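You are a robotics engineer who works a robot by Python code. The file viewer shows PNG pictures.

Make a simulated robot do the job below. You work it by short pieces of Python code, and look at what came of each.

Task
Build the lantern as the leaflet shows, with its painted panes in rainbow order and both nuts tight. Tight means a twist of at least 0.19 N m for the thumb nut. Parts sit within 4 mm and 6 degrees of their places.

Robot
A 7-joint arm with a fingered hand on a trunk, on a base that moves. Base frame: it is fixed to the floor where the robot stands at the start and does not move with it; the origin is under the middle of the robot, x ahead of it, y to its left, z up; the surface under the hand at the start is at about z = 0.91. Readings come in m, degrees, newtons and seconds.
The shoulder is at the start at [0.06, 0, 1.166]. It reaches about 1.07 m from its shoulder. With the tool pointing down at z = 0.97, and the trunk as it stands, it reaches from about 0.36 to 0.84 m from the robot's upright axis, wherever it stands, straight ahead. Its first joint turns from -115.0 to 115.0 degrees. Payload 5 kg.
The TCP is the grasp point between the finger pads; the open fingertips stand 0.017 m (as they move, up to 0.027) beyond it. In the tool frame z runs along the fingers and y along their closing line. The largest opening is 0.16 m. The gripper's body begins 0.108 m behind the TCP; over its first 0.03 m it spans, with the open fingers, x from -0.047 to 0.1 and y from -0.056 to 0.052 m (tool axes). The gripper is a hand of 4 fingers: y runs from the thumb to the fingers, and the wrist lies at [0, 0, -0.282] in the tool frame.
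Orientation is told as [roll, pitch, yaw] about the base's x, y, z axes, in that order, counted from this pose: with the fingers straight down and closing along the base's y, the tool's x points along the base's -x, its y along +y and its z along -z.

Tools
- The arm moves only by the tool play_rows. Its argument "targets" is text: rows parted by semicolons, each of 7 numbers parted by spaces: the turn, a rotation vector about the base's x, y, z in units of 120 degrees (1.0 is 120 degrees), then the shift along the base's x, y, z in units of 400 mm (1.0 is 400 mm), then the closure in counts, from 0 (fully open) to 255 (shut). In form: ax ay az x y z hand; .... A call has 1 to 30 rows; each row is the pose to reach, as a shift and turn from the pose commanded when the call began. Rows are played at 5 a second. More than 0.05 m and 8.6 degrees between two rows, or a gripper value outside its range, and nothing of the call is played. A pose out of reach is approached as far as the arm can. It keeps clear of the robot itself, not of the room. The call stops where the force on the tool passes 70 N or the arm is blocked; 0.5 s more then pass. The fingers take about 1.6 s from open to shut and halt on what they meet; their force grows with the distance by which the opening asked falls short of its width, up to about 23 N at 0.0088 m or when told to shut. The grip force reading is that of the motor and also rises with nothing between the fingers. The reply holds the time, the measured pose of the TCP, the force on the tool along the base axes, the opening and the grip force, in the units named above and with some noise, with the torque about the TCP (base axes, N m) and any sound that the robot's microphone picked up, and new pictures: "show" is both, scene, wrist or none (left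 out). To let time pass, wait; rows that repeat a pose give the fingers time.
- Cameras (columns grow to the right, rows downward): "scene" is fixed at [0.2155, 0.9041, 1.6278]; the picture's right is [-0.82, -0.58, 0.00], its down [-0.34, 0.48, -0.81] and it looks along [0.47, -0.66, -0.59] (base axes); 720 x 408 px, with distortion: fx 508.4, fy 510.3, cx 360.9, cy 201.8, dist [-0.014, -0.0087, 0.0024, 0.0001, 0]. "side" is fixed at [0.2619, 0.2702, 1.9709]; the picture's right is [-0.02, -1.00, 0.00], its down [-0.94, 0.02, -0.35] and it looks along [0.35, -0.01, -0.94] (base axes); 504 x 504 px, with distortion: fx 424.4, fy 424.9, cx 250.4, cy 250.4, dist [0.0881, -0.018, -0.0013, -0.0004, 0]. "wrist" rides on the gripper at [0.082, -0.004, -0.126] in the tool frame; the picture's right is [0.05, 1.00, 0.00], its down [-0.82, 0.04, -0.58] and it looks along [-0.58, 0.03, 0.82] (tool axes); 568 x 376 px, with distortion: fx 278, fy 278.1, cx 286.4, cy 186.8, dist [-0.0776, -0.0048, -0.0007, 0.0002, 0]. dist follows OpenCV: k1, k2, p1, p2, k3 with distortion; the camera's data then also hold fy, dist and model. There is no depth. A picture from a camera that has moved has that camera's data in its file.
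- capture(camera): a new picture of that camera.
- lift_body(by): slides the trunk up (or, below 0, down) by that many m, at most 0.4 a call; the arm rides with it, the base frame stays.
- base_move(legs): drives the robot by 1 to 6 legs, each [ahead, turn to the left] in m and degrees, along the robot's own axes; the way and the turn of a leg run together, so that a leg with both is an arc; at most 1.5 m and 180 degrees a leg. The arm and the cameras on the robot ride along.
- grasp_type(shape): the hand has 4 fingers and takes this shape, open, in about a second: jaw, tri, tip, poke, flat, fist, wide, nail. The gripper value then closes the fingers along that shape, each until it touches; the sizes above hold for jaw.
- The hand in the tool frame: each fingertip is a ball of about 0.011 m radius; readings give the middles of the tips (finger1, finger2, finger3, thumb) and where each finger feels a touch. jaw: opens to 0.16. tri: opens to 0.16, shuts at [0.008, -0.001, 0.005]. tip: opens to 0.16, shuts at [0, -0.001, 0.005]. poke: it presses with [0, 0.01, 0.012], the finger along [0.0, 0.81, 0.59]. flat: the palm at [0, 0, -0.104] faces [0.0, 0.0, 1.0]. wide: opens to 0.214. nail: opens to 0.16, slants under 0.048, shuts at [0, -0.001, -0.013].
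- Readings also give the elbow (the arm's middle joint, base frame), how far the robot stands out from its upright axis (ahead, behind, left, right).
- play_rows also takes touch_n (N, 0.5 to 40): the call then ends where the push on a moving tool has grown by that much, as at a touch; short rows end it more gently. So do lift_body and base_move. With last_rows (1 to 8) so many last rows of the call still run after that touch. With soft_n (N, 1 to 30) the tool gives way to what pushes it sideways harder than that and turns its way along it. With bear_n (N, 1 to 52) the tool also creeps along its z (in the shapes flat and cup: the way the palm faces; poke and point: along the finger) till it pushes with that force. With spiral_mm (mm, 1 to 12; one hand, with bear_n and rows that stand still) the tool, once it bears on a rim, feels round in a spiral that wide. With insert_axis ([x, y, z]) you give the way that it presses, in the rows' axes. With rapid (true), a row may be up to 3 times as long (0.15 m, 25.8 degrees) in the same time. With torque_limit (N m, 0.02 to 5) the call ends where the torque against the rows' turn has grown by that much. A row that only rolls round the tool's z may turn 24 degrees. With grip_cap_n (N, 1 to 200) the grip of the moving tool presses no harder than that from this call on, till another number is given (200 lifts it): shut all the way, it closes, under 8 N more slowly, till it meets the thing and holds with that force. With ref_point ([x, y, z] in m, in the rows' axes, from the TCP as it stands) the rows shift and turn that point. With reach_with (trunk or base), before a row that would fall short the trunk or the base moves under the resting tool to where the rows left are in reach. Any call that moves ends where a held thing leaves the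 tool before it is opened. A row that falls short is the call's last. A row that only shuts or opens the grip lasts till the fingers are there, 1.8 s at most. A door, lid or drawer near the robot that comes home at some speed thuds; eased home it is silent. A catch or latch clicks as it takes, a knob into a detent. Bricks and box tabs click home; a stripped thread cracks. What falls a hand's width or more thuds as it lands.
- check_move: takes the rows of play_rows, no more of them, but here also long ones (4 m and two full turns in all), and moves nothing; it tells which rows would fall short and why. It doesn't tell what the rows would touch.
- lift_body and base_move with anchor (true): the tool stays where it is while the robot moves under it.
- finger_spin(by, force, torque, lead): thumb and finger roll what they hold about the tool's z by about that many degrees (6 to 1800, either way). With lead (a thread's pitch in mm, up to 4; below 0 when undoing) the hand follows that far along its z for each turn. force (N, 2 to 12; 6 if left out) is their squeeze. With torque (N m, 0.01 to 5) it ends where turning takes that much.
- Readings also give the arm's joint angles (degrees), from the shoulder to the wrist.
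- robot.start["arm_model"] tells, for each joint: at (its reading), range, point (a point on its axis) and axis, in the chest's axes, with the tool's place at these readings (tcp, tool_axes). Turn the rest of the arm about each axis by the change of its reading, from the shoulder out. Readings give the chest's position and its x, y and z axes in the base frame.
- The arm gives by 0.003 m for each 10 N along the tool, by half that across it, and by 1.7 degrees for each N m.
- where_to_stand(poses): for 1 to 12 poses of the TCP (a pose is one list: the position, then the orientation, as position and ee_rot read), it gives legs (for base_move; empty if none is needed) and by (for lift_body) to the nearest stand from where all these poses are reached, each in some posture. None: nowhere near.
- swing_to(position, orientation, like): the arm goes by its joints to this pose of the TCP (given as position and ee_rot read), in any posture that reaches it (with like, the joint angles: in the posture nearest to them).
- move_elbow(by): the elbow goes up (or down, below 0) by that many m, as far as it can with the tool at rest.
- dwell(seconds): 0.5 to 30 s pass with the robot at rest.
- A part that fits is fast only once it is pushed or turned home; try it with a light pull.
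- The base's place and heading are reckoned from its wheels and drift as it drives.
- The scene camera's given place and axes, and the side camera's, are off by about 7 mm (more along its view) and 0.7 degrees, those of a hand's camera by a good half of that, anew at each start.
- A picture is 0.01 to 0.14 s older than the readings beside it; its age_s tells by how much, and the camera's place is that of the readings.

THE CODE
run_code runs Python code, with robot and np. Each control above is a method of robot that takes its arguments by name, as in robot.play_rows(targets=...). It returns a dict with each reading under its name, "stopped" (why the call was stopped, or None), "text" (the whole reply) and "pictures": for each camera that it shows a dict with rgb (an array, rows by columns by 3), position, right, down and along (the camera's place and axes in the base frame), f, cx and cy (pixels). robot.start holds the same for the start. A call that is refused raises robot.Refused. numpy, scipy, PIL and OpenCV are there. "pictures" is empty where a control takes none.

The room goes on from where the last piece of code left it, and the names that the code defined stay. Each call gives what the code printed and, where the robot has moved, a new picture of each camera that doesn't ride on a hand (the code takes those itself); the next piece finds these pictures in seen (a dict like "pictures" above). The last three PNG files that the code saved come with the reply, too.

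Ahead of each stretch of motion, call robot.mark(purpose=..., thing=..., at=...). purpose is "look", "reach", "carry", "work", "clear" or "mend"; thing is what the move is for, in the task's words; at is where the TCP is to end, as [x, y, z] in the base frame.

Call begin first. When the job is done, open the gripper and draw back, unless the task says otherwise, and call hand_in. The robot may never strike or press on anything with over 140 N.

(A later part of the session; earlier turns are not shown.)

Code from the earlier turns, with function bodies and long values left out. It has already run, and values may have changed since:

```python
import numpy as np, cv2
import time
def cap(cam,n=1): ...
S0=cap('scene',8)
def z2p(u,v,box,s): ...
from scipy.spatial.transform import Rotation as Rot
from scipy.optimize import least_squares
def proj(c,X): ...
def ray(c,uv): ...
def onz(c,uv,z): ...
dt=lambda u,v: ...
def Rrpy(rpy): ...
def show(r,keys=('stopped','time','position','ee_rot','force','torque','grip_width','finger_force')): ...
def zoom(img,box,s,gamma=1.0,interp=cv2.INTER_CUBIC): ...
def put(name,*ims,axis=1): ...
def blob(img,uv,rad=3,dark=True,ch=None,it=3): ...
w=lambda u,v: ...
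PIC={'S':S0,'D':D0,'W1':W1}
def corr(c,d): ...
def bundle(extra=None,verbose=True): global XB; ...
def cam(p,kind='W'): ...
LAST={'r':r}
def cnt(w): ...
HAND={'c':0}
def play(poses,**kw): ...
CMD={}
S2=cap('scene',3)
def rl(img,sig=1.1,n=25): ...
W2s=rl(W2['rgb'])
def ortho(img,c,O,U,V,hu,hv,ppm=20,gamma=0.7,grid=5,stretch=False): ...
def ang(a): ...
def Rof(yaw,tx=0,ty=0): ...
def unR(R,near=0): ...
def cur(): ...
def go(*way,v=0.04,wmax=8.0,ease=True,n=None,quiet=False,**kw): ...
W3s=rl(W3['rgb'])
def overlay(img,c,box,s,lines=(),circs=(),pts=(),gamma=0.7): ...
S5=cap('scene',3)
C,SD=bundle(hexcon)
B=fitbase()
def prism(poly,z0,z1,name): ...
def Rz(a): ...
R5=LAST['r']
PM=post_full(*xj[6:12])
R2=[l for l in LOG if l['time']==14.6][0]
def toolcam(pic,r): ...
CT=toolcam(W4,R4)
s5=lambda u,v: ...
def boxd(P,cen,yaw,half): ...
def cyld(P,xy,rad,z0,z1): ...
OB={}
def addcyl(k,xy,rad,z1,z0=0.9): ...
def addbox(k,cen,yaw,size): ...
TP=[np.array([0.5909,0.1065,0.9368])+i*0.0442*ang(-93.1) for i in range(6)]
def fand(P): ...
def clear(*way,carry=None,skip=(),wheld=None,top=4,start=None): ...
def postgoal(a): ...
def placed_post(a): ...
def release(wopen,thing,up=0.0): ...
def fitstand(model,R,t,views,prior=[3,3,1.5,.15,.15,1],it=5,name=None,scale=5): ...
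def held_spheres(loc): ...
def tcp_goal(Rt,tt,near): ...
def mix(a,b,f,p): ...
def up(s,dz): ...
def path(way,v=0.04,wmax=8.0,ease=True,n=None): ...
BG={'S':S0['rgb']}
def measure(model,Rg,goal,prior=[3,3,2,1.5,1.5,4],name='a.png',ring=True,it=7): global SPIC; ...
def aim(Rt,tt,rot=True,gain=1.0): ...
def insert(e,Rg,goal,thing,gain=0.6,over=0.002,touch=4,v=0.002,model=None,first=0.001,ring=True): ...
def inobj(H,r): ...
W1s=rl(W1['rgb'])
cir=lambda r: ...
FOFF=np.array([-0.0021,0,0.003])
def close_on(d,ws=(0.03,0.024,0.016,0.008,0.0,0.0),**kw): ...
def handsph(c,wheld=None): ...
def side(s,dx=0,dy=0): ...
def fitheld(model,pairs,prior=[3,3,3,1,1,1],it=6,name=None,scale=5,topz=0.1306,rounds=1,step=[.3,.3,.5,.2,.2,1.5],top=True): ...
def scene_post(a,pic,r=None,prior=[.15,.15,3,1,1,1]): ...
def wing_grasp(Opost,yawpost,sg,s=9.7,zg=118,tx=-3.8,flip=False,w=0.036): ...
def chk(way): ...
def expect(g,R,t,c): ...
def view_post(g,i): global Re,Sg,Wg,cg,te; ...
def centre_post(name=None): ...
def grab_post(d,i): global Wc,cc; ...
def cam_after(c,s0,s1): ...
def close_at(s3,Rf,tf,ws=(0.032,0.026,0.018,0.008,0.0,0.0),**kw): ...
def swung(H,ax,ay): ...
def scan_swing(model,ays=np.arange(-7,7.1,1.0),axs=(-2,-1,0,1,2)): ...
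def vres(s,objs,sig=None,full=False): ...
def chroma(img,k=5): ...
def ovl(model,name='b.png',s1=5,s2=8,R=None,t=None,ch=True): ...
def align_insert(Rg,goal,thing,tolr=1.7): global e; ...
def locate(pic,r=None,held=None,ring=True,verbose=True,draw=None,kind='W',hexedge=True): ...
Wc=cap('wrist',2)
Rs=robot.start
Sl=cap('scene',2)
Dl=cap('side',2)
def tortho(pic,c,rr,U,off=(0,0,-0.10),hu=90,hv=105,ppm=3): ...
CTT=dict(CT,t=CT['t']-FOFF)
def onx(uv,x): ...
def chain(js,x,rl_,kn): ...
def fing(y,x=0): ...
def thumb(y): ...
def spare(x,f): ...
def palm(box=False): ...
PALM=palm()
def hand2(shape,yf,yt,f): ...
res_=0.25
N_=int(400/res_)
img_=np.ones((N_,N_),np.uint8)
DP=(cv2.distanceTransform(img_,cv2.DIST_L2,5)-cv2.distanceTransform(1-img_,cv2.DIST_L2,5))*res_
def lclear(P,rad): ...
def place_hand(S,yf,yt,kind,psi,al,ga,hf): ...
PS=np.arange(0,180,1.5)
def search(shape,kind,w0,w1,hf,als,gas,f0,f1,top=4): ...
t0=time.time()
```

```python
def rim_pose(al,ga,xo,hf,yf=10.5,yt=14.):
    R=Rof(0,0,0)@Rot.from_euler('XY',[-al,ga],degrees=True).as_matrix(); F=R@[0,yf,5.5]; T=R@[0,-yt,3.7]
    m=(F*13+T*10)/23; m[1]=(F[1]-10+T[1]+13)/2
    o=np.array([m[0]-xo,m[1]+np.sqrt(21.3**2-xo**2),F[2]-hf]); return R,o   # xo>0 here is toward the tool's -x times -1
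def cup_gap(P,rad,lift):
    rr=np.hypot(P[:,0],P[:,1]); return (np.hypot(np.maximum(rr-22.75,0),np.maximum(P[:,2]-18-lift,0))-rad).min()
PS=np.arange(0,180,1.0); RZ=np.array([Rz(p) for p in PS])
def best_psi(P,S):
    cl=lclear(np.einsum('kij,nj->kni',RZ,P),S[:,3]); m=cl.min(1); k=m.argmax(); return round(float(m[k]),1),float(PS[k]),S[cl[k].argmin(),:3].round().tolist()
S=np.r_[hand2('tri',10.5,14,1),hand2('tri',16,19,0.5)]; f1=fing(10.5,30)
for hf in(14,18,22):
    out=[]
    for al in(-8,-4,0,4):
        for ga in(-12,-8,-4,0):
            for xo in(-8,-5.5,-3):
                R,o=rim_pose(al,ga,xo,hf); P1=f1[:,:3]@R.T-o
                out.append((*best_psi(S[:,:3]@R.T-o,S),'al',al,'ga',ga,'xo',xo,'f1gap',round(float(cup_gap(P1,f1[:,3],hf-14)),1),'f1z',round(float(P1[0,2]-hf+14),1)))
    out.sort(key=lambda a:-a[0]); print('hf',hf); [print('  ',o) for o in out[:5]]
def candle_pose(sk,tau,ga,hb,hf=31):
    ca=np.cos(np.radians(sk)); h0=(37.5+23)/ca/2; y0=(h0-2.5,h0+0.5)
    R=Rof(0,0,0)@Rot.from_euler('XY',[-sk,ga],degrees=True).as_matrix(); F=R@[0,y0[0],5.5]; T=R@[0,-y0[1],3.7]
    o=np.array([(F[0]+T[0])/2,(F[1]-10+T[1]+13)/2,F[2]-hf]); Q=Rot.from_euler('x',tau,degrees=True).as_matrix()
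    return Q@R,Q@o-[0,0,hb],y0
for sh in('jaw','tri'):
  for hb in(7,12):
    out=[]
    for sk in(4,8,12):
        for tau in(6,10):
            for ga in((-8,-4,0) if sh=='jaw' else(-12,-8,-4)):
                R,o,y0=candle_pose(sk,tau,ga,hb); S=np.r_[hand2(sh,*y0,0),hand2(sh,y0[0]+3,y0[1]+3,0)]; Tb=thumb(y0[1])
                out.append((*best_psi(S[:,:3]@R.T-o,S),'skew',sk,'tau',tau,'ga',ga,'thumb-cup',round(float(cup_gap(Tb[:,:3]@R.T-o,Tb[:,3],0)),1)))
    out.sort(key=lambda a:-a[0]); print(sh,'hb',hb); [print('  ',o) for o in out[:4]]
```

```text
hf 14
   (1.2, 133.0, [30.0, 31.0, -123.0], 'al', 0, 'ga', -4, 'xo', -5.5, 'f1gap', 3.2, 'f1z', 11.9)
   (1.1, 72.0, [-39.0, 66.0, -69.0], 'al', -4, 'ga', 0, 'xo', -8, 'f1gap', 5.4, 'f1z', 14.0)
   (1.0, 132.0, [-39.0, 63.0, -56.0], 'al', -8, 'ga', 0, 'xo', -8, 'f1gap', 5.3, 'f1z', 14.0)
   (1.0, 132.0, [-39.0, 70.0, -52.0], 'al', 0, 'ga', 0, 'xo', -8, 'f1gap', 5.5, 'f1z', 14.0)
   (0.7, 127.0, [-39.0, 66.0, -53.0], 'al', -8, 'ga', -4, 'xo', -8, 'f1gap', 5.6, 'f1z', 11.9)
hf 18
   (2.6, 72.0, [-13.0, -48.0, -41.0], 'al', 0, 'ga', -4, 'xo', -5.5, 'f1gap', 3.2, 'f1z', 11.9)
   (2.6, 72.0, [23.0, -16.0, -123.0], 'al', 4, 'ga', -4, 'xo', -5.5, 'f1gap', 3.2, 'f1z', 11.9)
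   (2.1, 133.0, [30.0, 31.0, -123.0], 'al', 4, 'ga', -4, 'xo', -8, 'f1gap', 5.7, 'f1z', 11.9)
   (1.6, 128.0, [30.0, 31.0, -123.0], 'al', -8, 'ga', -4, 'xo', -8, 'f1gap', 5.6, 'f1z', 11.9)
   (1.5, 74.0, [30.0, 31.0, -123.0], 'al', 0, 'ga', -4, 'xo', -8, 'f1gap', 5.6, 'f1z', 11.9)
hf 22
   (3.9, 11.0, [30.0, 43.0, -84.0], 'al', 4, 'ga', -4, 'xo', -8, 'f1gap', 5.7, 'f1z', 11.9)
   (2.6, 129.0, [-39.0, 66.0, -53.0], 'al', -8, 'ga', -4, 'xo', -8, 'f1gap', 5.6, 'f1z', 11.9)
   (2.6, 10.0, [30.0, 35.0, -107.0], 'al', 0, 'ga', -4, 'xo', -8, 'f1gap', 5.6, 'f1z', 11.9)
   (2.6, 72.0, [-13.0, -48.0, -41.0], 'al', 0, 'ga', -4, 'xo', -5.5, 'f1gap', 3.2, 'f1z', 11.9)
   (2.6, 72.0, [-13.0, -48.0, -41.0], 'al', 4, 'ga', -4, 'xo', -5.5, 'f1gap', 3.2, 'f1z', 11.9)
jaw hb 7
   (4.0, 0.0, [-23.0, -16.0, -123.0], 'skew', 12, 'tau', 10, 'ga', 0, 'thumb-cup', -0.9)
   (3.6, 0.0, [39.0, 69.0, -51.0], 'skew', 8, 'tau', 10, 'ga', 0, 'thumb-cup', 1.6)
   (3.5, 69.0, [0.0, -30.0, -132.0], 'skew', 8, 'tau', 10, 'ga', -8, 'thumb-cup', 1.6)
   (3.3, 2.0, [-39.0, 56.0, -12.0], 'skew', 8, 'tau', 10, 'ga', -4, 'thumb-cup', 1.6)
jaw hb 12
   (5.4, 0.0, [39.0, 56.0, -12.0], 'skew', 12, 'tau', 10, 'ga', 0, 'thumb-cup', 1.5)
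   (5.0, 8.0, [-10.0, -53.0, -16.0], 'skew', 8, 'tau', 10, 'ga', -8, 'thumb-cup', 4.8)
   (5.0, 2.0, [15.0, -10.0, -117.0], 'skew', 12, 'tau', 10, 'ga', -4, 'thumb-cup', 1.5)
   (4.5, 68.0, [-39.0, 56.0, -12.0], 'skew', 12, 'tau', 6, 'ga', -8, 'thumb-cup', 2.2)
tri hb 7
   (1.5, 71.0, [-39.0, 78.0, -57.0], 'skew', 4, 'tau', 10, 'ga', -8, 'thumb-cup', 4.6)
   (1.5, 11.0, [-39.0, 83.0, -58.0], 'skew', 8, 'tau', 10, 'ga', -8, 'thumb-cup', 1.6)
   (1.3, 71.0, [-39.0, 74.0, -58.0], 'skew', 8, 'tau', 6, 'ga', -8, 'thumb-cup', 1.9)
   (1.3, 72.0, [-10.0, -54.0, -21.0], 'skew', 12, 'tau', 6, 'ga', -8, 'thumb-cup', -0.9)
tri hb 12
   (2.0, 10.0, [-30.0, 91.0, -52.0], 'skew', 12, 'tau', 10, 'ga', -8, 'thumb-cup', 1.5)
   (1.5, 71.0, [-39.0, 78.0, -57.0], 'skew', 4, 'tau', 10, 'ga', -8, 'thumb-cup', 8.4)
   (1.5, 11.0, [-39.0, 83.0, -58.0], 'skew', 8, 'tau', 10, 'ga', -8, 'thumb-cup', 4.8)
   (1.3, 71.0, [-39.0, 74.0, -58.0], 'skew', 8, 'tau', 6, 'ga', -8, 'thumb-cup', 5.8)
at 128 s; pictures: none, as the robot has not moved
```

```python
placed_post(240)
for k,uv in(('blkA',(206,572)),('blkB',(418,578))):
    P=onz(C['D'],dt(*uv),0.930); print(k,P); addbox(k,[P[0],P[1],0.925],-3,(0.034,0.012,0.011))
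for i in range(6): addbox('hold%d'%i,TP[i]-[0.001,0,0.008],-3.1,(0.023,0.025,0.016))
s=cur(); s[6]=cnt(0.032); g=np.r_[0.562,0.168,1.06,55,0,0,cnt(0.032)]
way=[up(s,0.03),mix(s,g,0.03,[0.595,0.625,1.13]),mix(s,g,0.15,[0.55,0.56,1.175]),mix(s,g,0.5,[0.535,0.40,1.17]),mix(s,g,0.9,[0.555,0.21,1.10]),g]
if clear(*way,start=s,top=4)>0.001 and chk(way):
    release(0.032,'sixth post')
    robot.mark(purpose='reach',thing='cup',at=[0.562,0.168,0.94])
    r=go(*way,ease='out',v=0.047,wmax=8.4); print(r['joint angles'])
    r=robot.grasp_type(shape='tri'); LAST['r']=r; HAND['c']=0; print(r['fingertips'])
    Wk=cap('wrist',2); Sk=cap('scene',3); Rk=r; BG['S']=Sk['rgb']
    put('a.png',zoom(rl(Wk['rgb']),(0,0,568,376),2.2,0.8))
```

```text
blkA [0.5731 0.3005 0.93  ]
blkB [0.5679 0.2103 0.93  ]
clear: hand-post240 6mm @0.00 [-2.0, -29.0, 7.0]; hand-post300 29mm @0.00 [-2.0, -39.0, -13.0]; hand-rod180 30mm @0.00 [-32.0, 39.0, -98.0]; hand-post180 36mm @0.00 [-2.0, -29.0, 7.0]
every row is in reach
{'stopped': None, 'time': 132.8, 'position': [0.5602, 0.1646, 1.0602], 'ee_rot': [0.3, 0.0, 54.8], 'force': [-0.3, -0.4, -0.3], 'torque': [-0.02, 0.01, 0.05], 'grip_width': 0.0316, 'finger_force': 0.1}
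[50.4, 30.7, 45.8, 125.9, -47.9, 44.0, -135.7]
[[0.0298, 0.0917, 0.0059], [-0.0001, 0.0889, 0.0068], [-0.0295, 0.1247, -0.0147], [-0.0001, -0.088, 0.0059]]
at 134 s; pictures: scene, side, a.png
```

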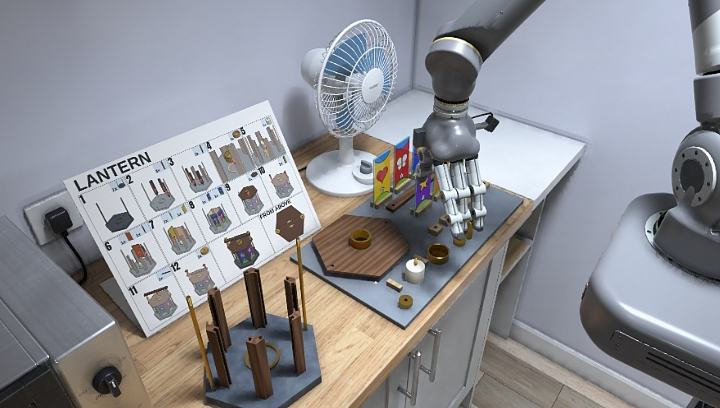

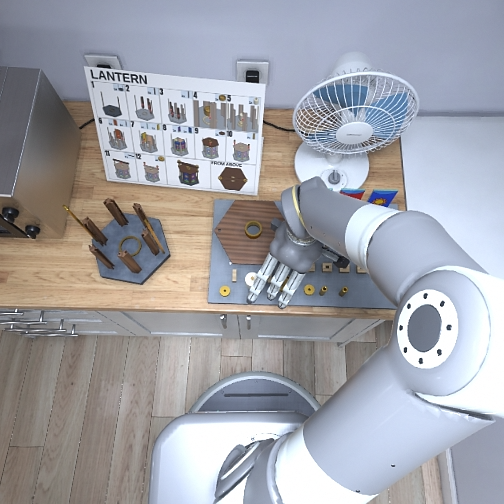

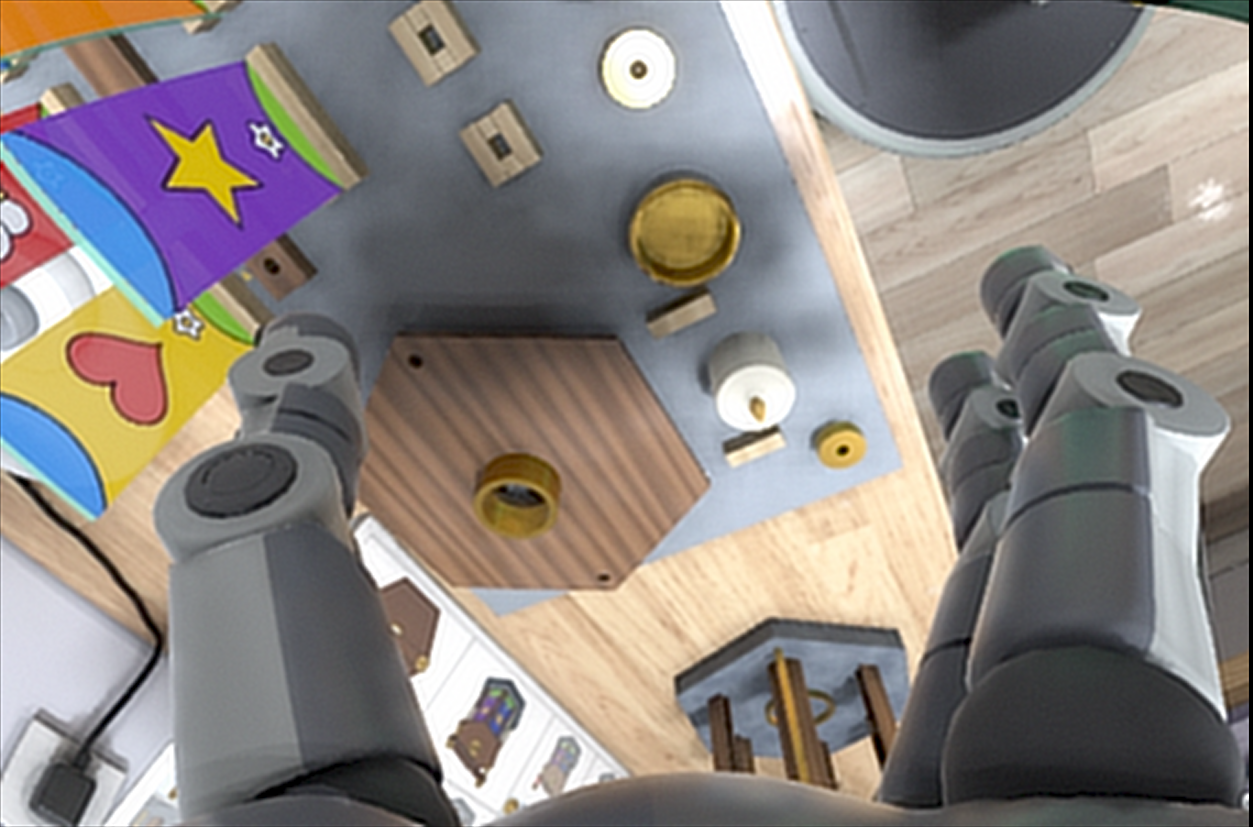

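```python
def tube(ro,ri,z0,z1,n=16,name='w'):
    k=1/np.sqrt(np.cos(np.pi/n)); P=[]
    for i in range(n):
        a,b=ang(360*i/n)[:2]*k,ang(360*(i+1)/n)[:2]*k; P.append(prism([ro*a,ro*b,ri*a,ri*b],z0,z1,name))
    return P
def pnp(pic,obs,prior_t=0.002,prior_r=0.12,verbose=True):
    c0=cam(pic); X=np.array([XB[k] for k in obs]); U=np.array(list(obs.values()))
    s=least_squares(lambda d:np.r_[((proj(corr(c0,d),X)-U)/0.4).ravel(),d/np.r_[[prior_t]*3,[np.radians(prior_r)]*3]],np.zeros(6),x_scale=1e-3)
    if verbose: print('pnp',(s.x[:3]*1e3).round(1),np.degrees(s.x[3:]).round(2),'err',np.abs(s.fun[:-6]*0.4).max().round(2))
    return corr(c0,s.x)
w22=lambda u,v:np.array(z2p(u,v,(0,0),2.2)); im=Wk['rgb']
obs={'nutB':blob(im,w22(638,69),5),'nutA':blob(im,w22(843,450),3),'roofhR':blob(im,w22(415,360),4.5),'roofhL':blob(im,w22(603,578),3.5),'barhL':blob(im,w22(272,266),4.5),'purL':w22(160,325),'yelL':w22(92,519)}
ck=pnp(Wk,obs); PIC['Wk']=Wk
Wks=rl(im)
put('a.png',ortho(Wks,ck,XB['cup'],[1,0,0],[0,1,0],30,30,9,0.8),ortho(Wks,ck,[*XB['cup'][:2],0.920],[1,0,0],[0,1,0],30,30,9,0.8),ortho(Wks,ck,[*XB['candle'][:2],0.9545],[1,0,0],[0,1,0],30,30,9,1.3))
print(XB['cup'],XB['candle'])
R,o=rim_pose(0,-4,-5.5,14); print(R,o,unR(R))
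def cup_tcp(cen,yaw,R,o):
    return np.r_[cen-Rz(yaw)@(o*1e-3)-Rz(yaw)@R@FOFF,unR(Rz(yaw)@R,yaw)]
g=np.r_[cup_tcp(np.r_[XB['cup'][:2],0.920],55,R,o),cnt(0.013)]; print(g)
r=go(up(g,0.085),up(g,0.06),up(g,0.028),v=0.012); print(r['fingertips'])
Wg=cap('wrist',2); Sg=cap('scene',2); cg=cam(Wg)
put('b.png',zoom(rl(Wg['rgb']),(150,20,450,260),4,0.7))
```

```text
pnp [-0.9 -1.  -2.4] [ 0.   -0.01 -0.06] err 1.27
[0.5467 0.1754 0.9383] [0.5548 0.2552 0.9528]
[[-0.9976  0.      0.0698]
 [ 0.      1.      0.    ]
 [-0.0698  0.     -0.9976]] [  5.8291  20.3277 -19.4866] [ 0.  0. -4.]
[  0.5586   0.157    0.9423  55.      -0.      -4.     234.    ]
{'stopped': None, 'time': 136.2, 'position': [0.5584, 0.1556, 0.9694], 'ee_rot': [0.2, -3.7, 54.8], 'force': [0.5, 0.0, 0.0], 'torque': [-0.01, -0.01, 0.02], 'grip_width': 0.0255, 'finger_force': 0.1}
[[0.0304, 0.0181, 0.006], [-0.0004, 0.0176, 0.0077], [-0.0295, 0.1247, -0.0147], [0.0, -0.0312, 0.0034]]
at 136 s; pictures: scene, side, a.png, b.png
```

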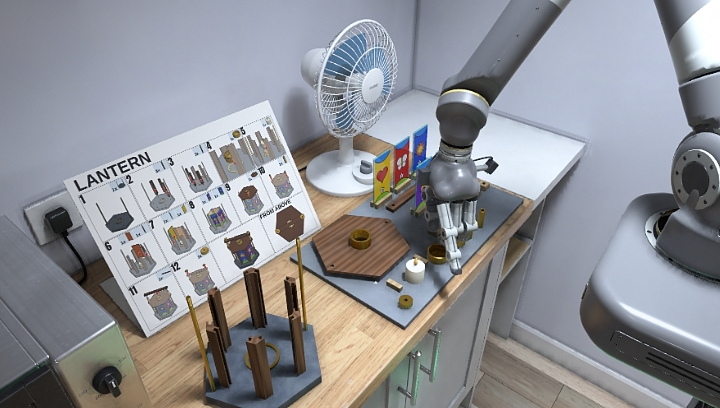

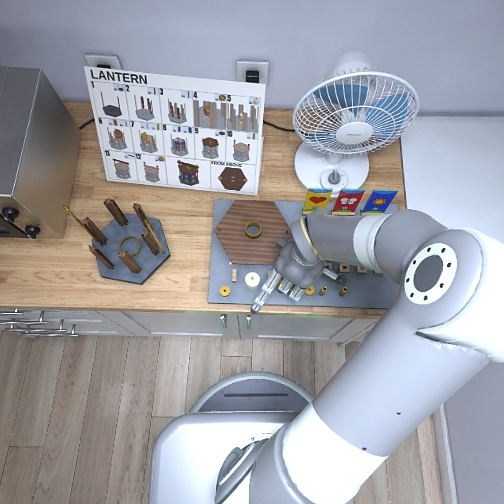

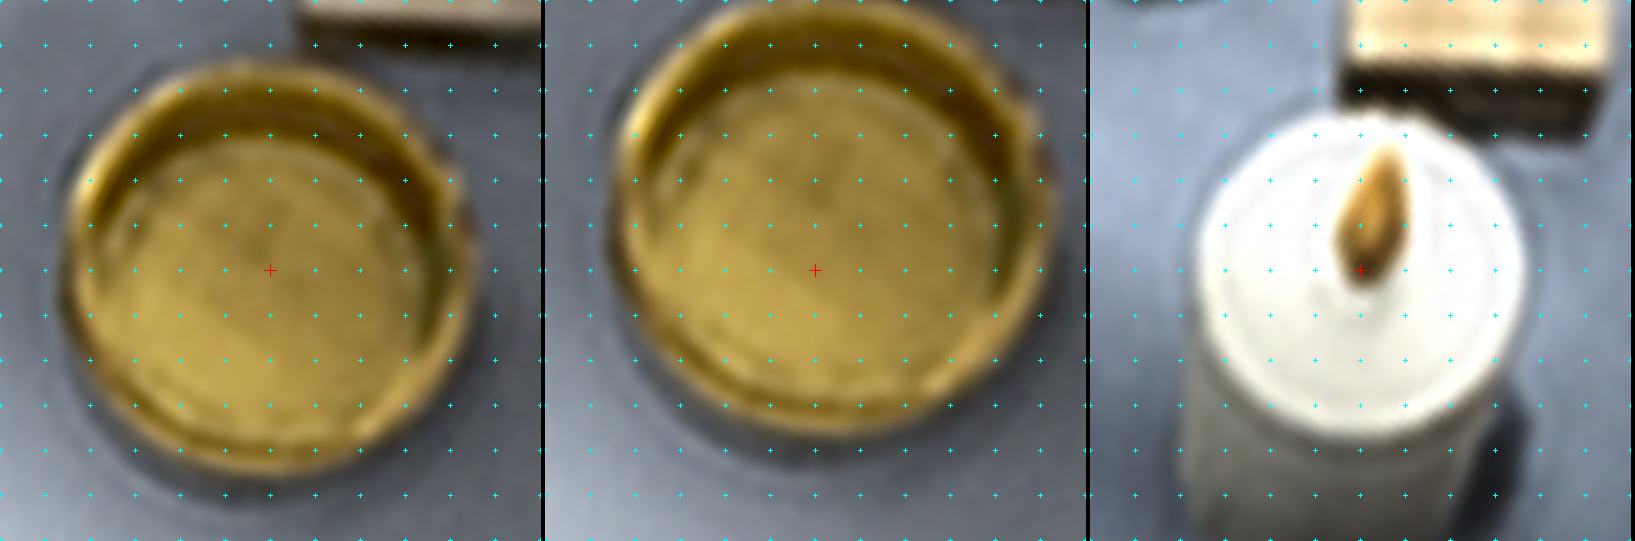

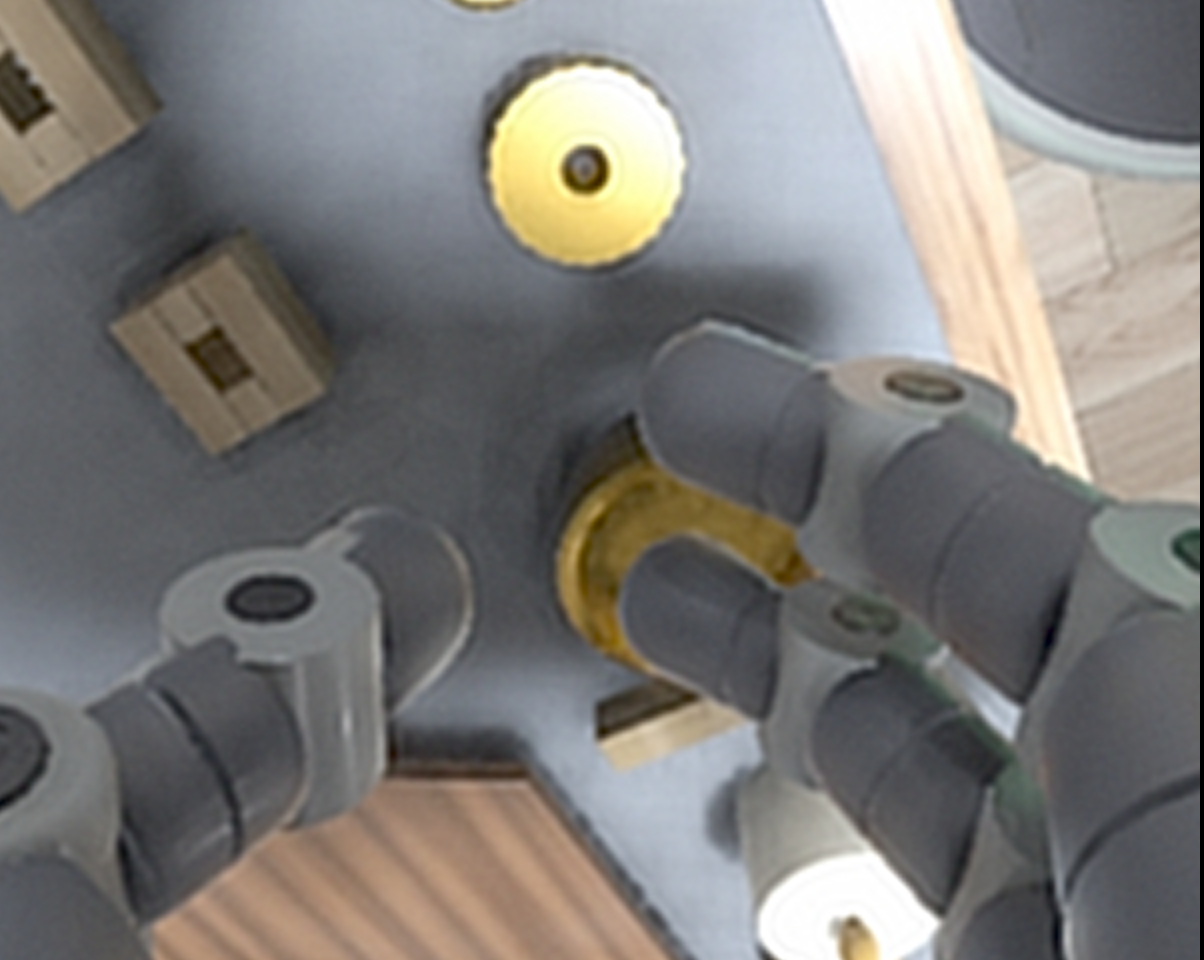

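```python
f4=lambda u,v:np.array(z2p(u,v,(150,20),4))
XB['hold0']=TP[0]+[-0.001,0,-0.0015]
cg=pnp(Wg,{'nutB':blob(Wg['rgb'],f4(585,170),7),'hold0':f4(220,358)},0.0015)
def circ3(cen,rad,n=36): return np.array([np.array(cen)+rad*ang(a) for a in np.linspace(0,360,n+1)])
CUP=np.r_[XB['cup'][:2]+[0,0.0002],0.920]
put('a.png',overlay(rl(Wg['rgb']),cg,(260,100,380,220),6,[circ3(CUP+[0,0,0.0183],0.0225),circ3(CUP+[0,0,0.0183],0.020),circ3(CUP,0.0225)]))
def tool_from_cam(c): Rt=c['R']@CT['R'].T; return c['t']-Rt@CT['t'],Rt
p,Rt=tool_from_cam(cg); print('tcp by camera',p,unR(Rt,55),'goal',g)
```

```text
pnp [-0.8 -1.1 -1.1] [ 0.02  0.02 -0.09] err 0.51
tcp by camera [0.5574 0.1538 0.9701] [54.876  -0.1434 -3.5253] goal [  0.5586   0.157    0.9423  55.      -0.      -4.     234.    ]
at 136 s; pictures: a.png
```

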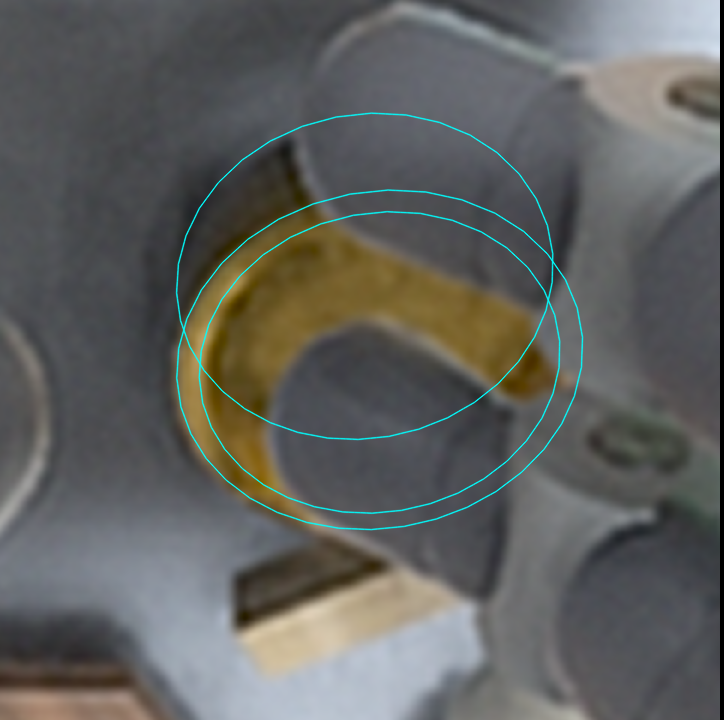

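```python
def toward(g,c):
    """commanded waypoint that takes the true hand (seen by camera c) to g"""
    p,Rt=tool_from_cam(c); s=cur(); s[:3]+=g[:3]-p; s[6]=g[6]; return s
g[2]=0.9438; wp=toward(g,cg)
r=go(up(wp,0.018),wp,v=0.005,ease=False,touch_n=3); print(r['fingertips'],r.get('touch'))
Wg=cap('wrist',2); Sg=cap('scene',2)
c0=cam(Wg); cg=pnp(Wg,{'nutB':blob(Wg['rgb'],proj(c0,XB['nutB']),8),'hold0':blob(Wg['rgb'],proj(c0,XB['hold0']),11)},0.0015)
p,Rt=tool_from_cam(cg); print('tcp by camera',p,'goal',g[:3])
put('a.png',overlay(rl(Wg['rgb']),cg,(220,90,400,250),5,[circ3(CUP+[0,0,0.0183],0.0225),circ3(CUP+[0,0,0.0183],0.020)]),zoom(Sg['rgb'],(405,205,480,290),9,0.7))
```

```text
{'stopped': "stopped in row 6: the force on the tool changed by as much as was asked; the commanded pose now lies on the row's line, as far along as the tool got", 'time': 138.5, 'position': [0.559, 0.1596, 0.9438], 'ee_rot': [0.2, -3.7, 54.8], 'force': [-1.1, -0.2, 2.4], 'torque': [-0.01, 0.03, -0.02], 'grip_width': 0.0141, 'finger_force': 0.2}
[[0.03, 0.0169, 0.0064], [0.0002, 0.0161, 0.0059], [-0.0298, 0.1223, -0.0122], [0.0005, -0.0189, 0.0036]] [None, [0.0055, 0.0146, 0.0179], None, None]
pnp [-0.9 -2.7 -0.6] [ 0.03  0.05 -0.13] err 0.66
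tcp by camera [0.5585 0.1577 0.944 ] goal [0.5586 0.157  0.9438]
at 138 s; pictures: scene, side, a.png
```

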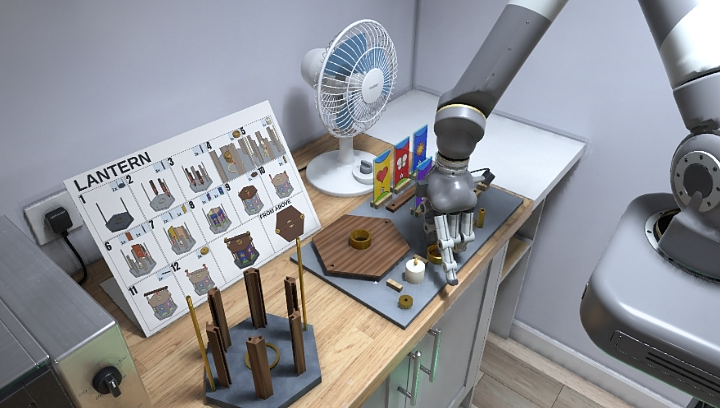

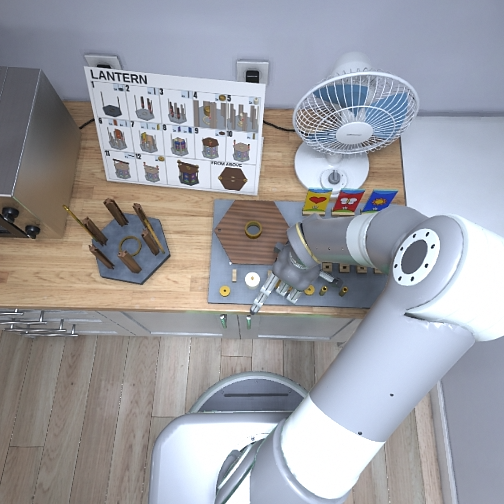

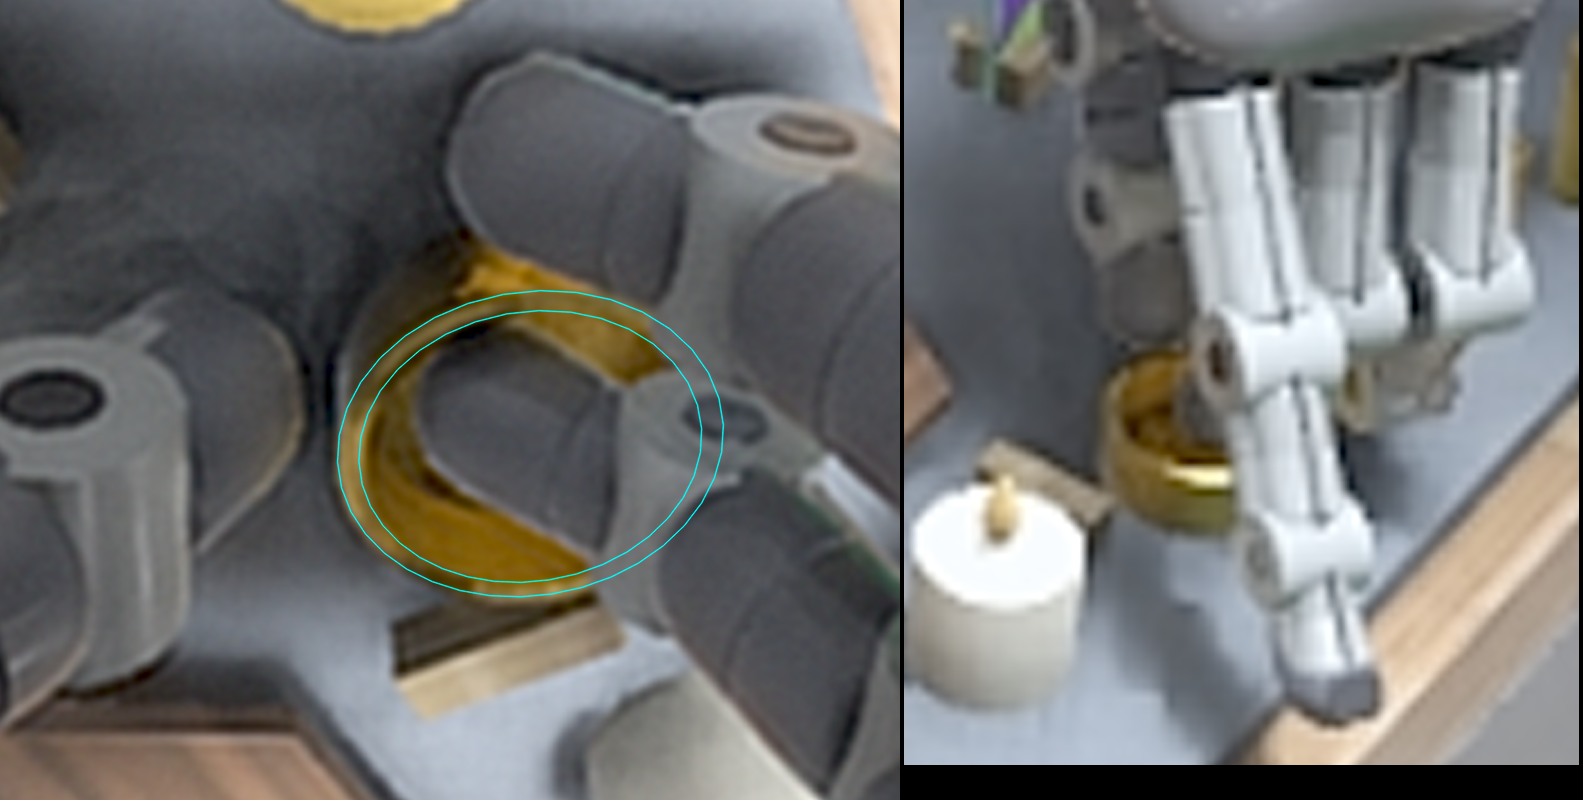

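```python
p=CMD['p']+[0,0,0.0012]; Rr=CMD['R']
r=play([(p,Rr,cnt(x)) for x in(0.009,0.004,0,0,0)],grip_cap_n=18); show(r); print(r['fingertips'],r.get('touch'))
Wg=cap('wrist',2); c0=cam(Wg); cg=pnp(Wg,{'nutB':blob(Wg['rgb'],proj(c0,XB['nutB']),8),'hold0':blob(Wg['rgb'],proj(c0,XB['hold0']),11)},0.0015)
put('a.png',overlay(rl(Wg['rgb']),cg,(220,90,400,250),5,[circ3(CUP+[0,0,0.0183],0.0225),circ3(CUP+[0,0,0.0183],0.020)]))
```

```text
{'stopped': None, 'time': 140.2, 'position': [0.5589, 0.1591, 0.9452], 'ee_rot': [0.2, -3.7, 54.8], 'force': [-0.7, 0.1, -0.4], 'torque': [0.0, -0.02, -0.04], 'grip_width': 0.0039, 'finger_force': 8.2}
[[0.0299, 0.0044, 0.0027], [-0.0005, 0.0109, 0.0058], [-0.03, 0.0964, 0.0046], [-0.0009, -0.0106, 0.0023]] [None, [-0.0001, 0.0032, 0.0052], None, [-0.0014, 0.0002, 0.0052]]
pnp [ 0.3 -2.2 -1.2] [ 0.02  0.07 -0.15] err 0.78
at 140 s; pictures: scene, side, a.png
```

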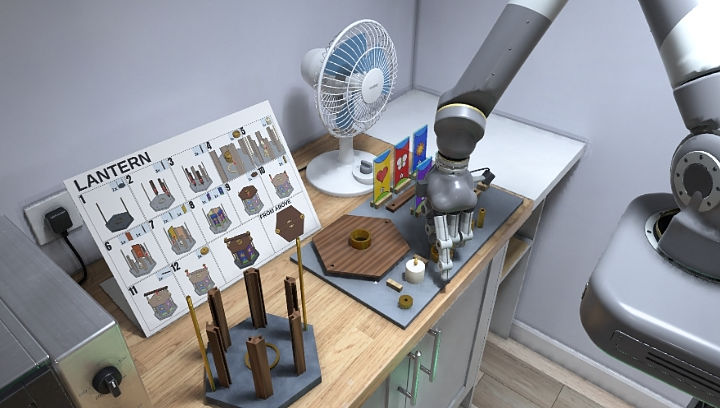

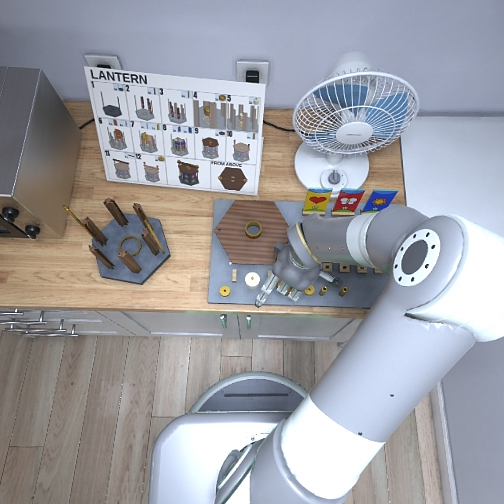

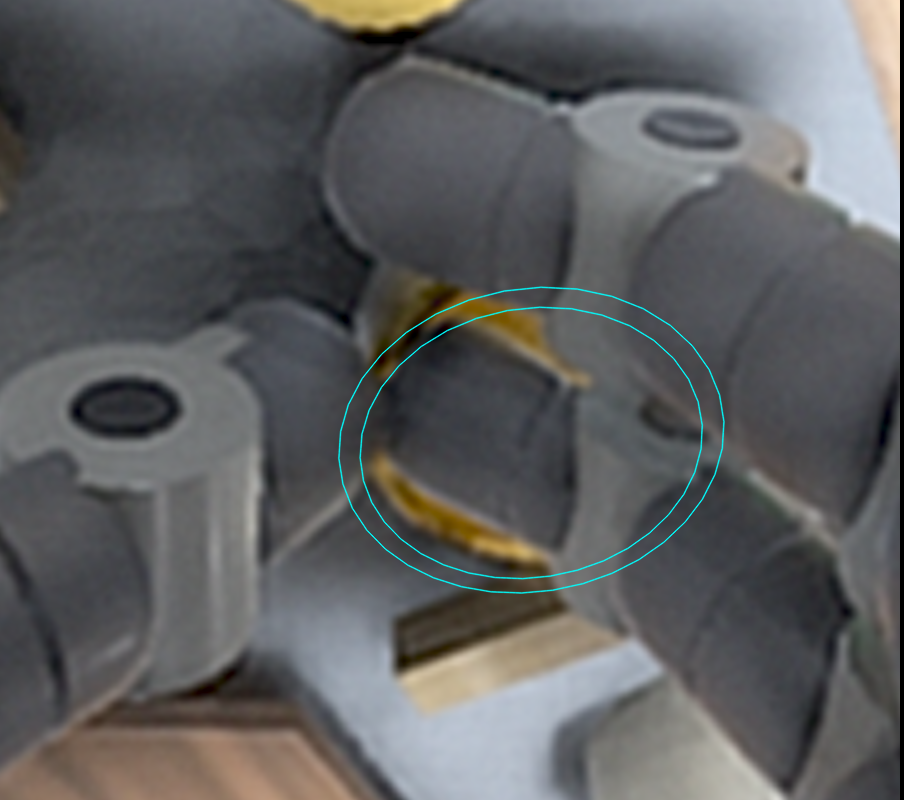

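```python
del OB['cup']
robot.mark(purpose='carry',thing='cup',at=[float(B[0]),float(B[1]),0.955])
Wg0=Wg; cg0=cg
r=go(up(cur(),0.03),up(cur(),0.09),ease='out',v=0.025); print(r['fingertips'],r.get('touch'))
Wc=cap('wrist',3); Sc=cap('scene',3); Dc=cap('side',2); Rc=r
put('a.png',zoom(rl(Wc['rgb']),(270,120,370,220),8,0.7),zoom(Sc['rgb'],(415,170,480,240),11,0.7))
```

```text
{'stopped': None, 'time': 142.1, 'position': [0.5596, 0.1611, 1.0372], 'ee_rot': [0.2, -3.7, 54.8], 'force': [0.3, 0.5, -0.5], 'torque': [-0.02, 0.04, 0.0], 'grip_width': 0.0, 'finger_force': 7.6}
[[0.0298, 0.0038, 0.0029], [0.0004, 0.0118, 0.0079], [-0.0302, 0.0946, 0.0046], [0.0006, -0.0097, 0.0038]] [None, [-0.0008, 0.003, 0.0075], None, [-0.0013, -0.0002, 0.0056]]
at 142 s; pictures: scene, side, a.png
```

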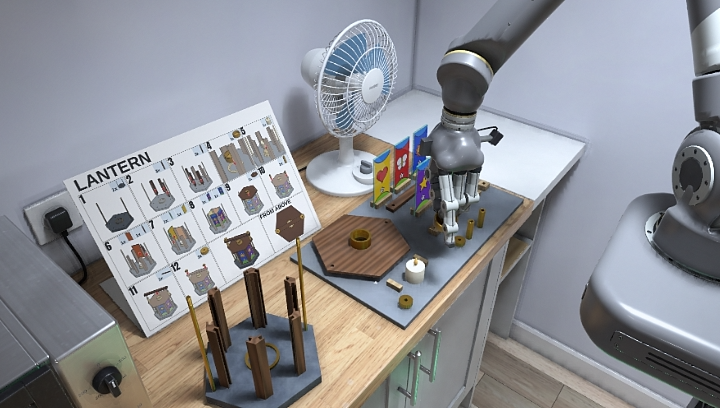

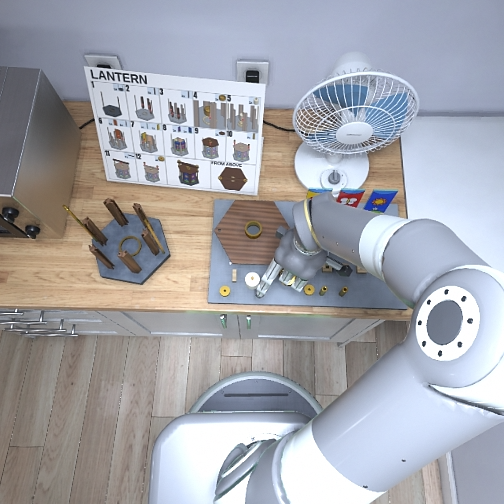

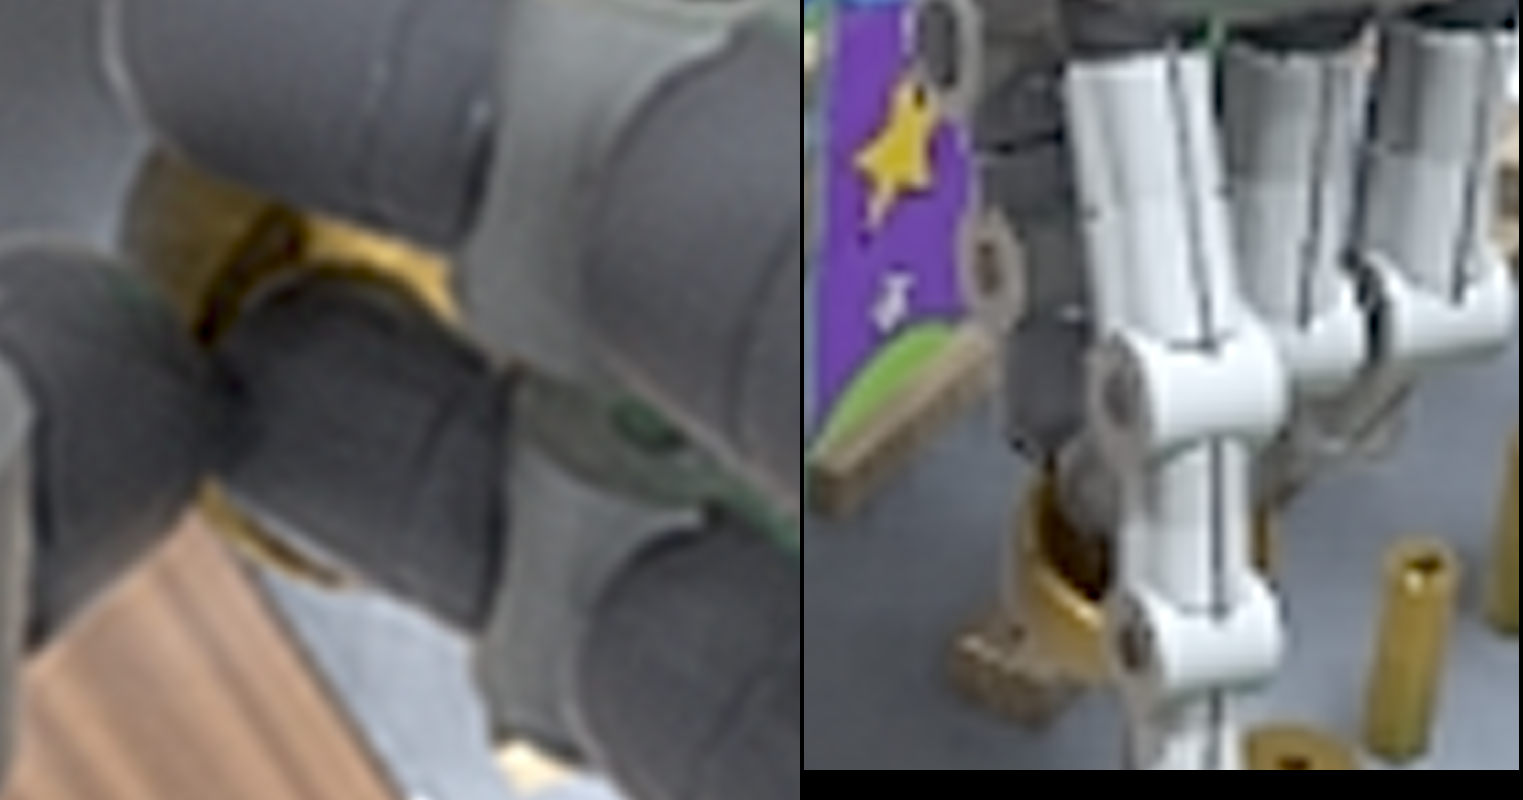

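```python
fw=lambda u,v:np.array(z2p(u,v,(270,120),8)); fs=lambda u,v:np.array(z2p(u-804,v,(415,170),11))
cc=cam(Wc)
def dist_curve(c,X,uv):
    U=proj(c,X); a,b=U[:-1],U[1:]; t=np.clip(((uv-a)*(b-a)).sum(1)/((b-a)**2).sum(1),0,1); return np.linalg.norm(a+(b-a)*t[:,None]-uv,axis=1).min()
def cupcurves(R,t): return {'ro':circ3([0,0,0.0183],0.0225,72)@R.T+t,'ri':circ3([0,0,0.0183],0.020,72)@R.T+t,'bo':circ3([0,0,0],0.0225,72)@R.T+t}
def cup_in_tool(x):
    Q=Rot.from_rotvec(np.radians([x[3],x[4],0])).as_matrix()@np.diag([-1,1,-1.]); wall=np.array(x[:3])*1e-3+FOFF
    return Q,wall-Q@[0,-0.0212,0.0183]
def to_world(c,R,t): Q=c['R']@CT['R'].T; return Q@R,c['t']+Q@(t-CT['t'])
PTS=[(cc,'ro',fw(205,508)),(cc,'ro',fw(265,565)),(cc,'ro',fw(335,590)),(cc,'bo',fw(120,240)),(cc,'bo',fw(132,185)),(cc,'bo',fw(155,148)),(cc,'ro',fw(195,325)),(cc,'ro',fw(228,255)),(cc,'ro',fw(280,208)),
 (C['S'],'ro',fs(1022,500)),(C['S'],'ro',fs(1022,560)),(C['S'],'ro',fs(1050,600)),(C['S'],'ro',fs(1090,630)),(C['S'],'bo',fs(1005,610)),(C['S'],'bo',fs(1050,662)),(C['S'],'bo',fs(1100,682))]
def cupres(x):
    cv_=cupcurves(*to_world(cc,*cup_in_tool(x))); return np.r_[[dist_curve(c,cv_[k],u)/(0.6 if c is cc else 1.2) for c,k,u in PTS],(x[0]-0)/1,(x[1]-1.7)/2,(x[2]-3.5)/2,(x[4]-4)/5]
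best=min((least_squares(cupres,[0,1.7,3,a,4],diff_step=None) for a in(0,10,20,30,40)),key=lambda s:s.cost); xc=best.x; print(xc.round(1),best.fun.round(1))
cv_=cupcurves(*to_world(cc,*cup_in_tool(xc)))
put('a.png',overlay(rl(Wc['rgb']),cc,(270,120,370,220),7,list(cv_.values())),overlay(Sc['rgb'],C['S'],(415,190,470,245),12,list(cv_.values())))
```

```text
[ 1.4  0.9  4.3 13.7  5.6] [ 0.3  0.   0.   0.2  0.5  0.6  0.2  1.   0.4  0.9  0.2  0.2  0.7  0.6  0.6  0.7  1.4 -0.4  0.4  0.3]
at 142 s; pictures: a.png
```

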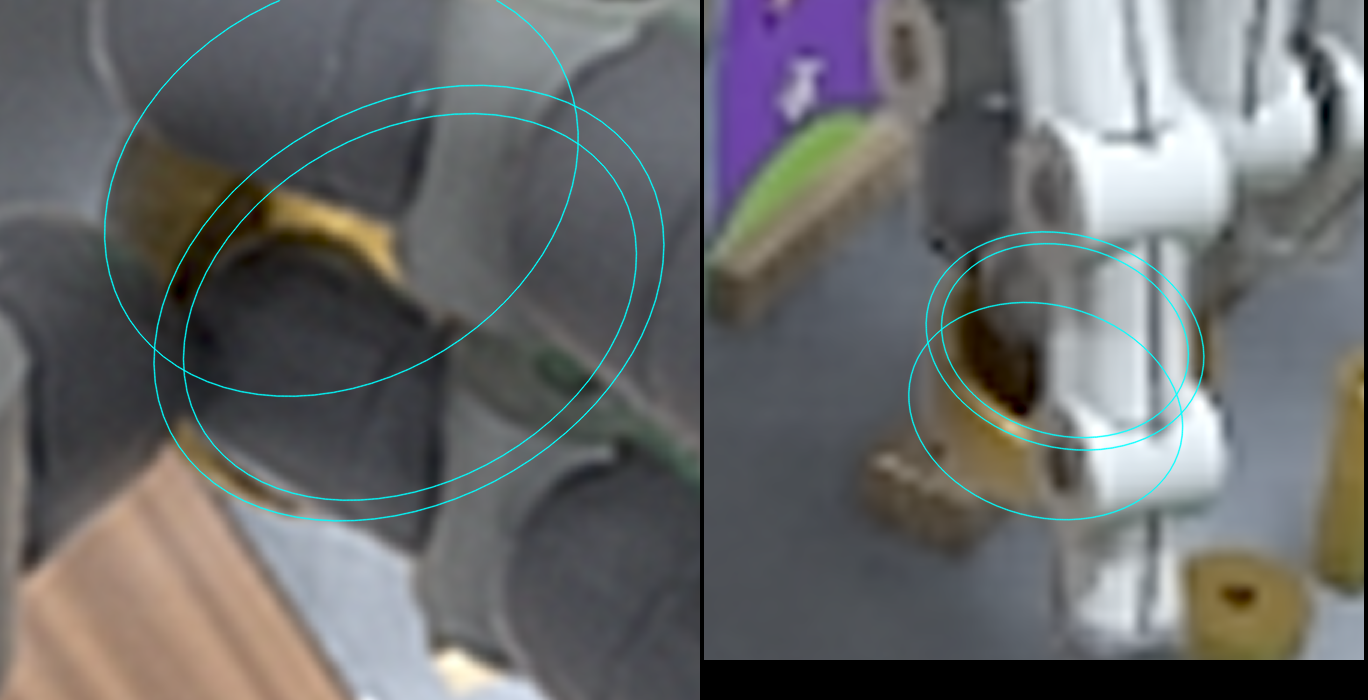

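```python
def hand_tri(y1,y2,yt,f): return np.r_[PALM,thumb(yt),fing(y2),fing(y1,30),spare(-30,f)]
S=np.r_[hand_tri(9,11.5,12,1),hand_tri(15,15,17,0.6),hand_tri(17,17,19,0.1)]
def cup_pose(al,ga,lift=0):
    R=Rof(0,0,0)@Rot.from_euler('XY',[-al,ga],degrees=True).as_matrix(); wl=R@[0.5,1.5,4.0]
    return R,wl+[0,21.2,-18.3-lift]
for lift in(0,3,6):
    out=[]
    for al in(-8,-4,0,4):
        for ga in(-14,-12,-10,-8,-6,-4):
            R,o=cup_pose(al,ga,lift); P=S[:,:3]@R.T-o
            cl=lclear(np.einsum('kij,nj->kni',RZ,P),S[:,3]); m=cl.min(1)
            for lo in(0,60,120):
                k=lo+m[lo:lo+60].argmax(); out.append((round(float(m[k]),1),float(PS[k]),S[cl[k].argmin(),:3].round().tolist(),'al',al,'ga',ga,'f1 bottom',round(float((R@[30,4,2.9]-o)[2]-11),1)))
    out.sort(key=lambda a:-a[0]); print('lift',lift); [print('  ',o) for o in out[:7]]
```

```text
lift 0
   (-1.2, 12.0, [-39.0, 83.0, -20.0], 'al', 0, 'ga', -8, 'f1 bottom', 4.3)
   (-1.2, 72.0, [-39.0, 83.0, -20.0], 'al', 0, 'ga', -8, 'f1 bottom', 4.3)
   (-1.4, 132.0, [-39.0, 83.0, -20.0], 'al', 0, 'ga', -8, 'f1 bottom', 4.3)
   (-1.6, 13.0, [29.0, -8.0, -123.0], 'al', 4, 'ga', -8, 'f1 bottom', 4.5)
   (-1.6, 73.0, [29.0, -8.0, -123.0], 'al', 4, 'ga', -8, 'f1 bottom', 4.5)
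   (-1.6, 133.0, [29.0, -8.0, -123.0], 'al', 4, 'ga', -8, 'f1 bottom', 4.5)
   (-1.8, 12.0, [-13.0, -51.0, -43.0], 'al', -4, 'ga', -6, 'f1 bottom', 5.1)
lift 3
   (-1.0, 73.0, [-10.0, -40.0, -16.0], 'al', 4, 'ga', -8, 'f1 bottom', 7.5)
   (-1.1, 13.0, [-10.0, -40.0, -16.0], 'al', 4, 'ga', -8, 'f1 bottom', 7.5)
   (-1.1, 133.0, [-10.0, -40.0, -16.0], 'al', 4, 'ga', -8, 'f1 bottom', 7.5)
   (-1.2, 12.0, [-39.0, 83.0, -20.0], 'al', 0, 'ga', -8, 'f1 bottom', 7.3)
   (-1.2, 72.0, [-39.0, 83.0, -20.0], 'al', 0, 'ga', -8, 'f1 bottom', 7.3)
   (-1.2, 13.0, [30.0, 31.0, -123.0], 'al', 4, 'ga', -10, 'f1 bottom', 6.4)
   (-1.2, 133.0, [30.0, 31.0, -123.0], 'al', 4, 'ga', -10, 'f1 bottom', 6.4)
lift 6
   (-0.2, 73.0, [-10.0, -40.0, -16.0], 'al', 4, 'ga', -10, 'f1 bottom', 9.4)
   (-0.3, 13.0, [-10.0, -40.0, -16.0], 'al', 4, 'ga', -10, 'f1 bottom', 9.4)
   (-0.4, 133.0, [-10.0, -40.0, -16.0], 'al', 4, 'ga', -10, 'f1 bottom', 9.4)
   (-0.8, 12.0, [30.0, 31.0, -123.0], 'al', -4, 'ga', -8, 'f1 bottom', 10.1)
   (-1.0, 73.0, [-10.0, -40.0, -16.0], 'al', 4, 'ga', -8, 'f1 bottom', 10.5)
   (-1.1, 132.0, [30.0, 31.0, -123.0], 'al', -4, 'ga', -8, 'f1 bottom', 10.1)
   (-1.1, 13.0, [-10.0, -40.0, -16.0], 'al', 4, 'ga', -8, 'f1 bottom', 10.5)
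at 142 s; pictures: none, as the robot has not moved
```

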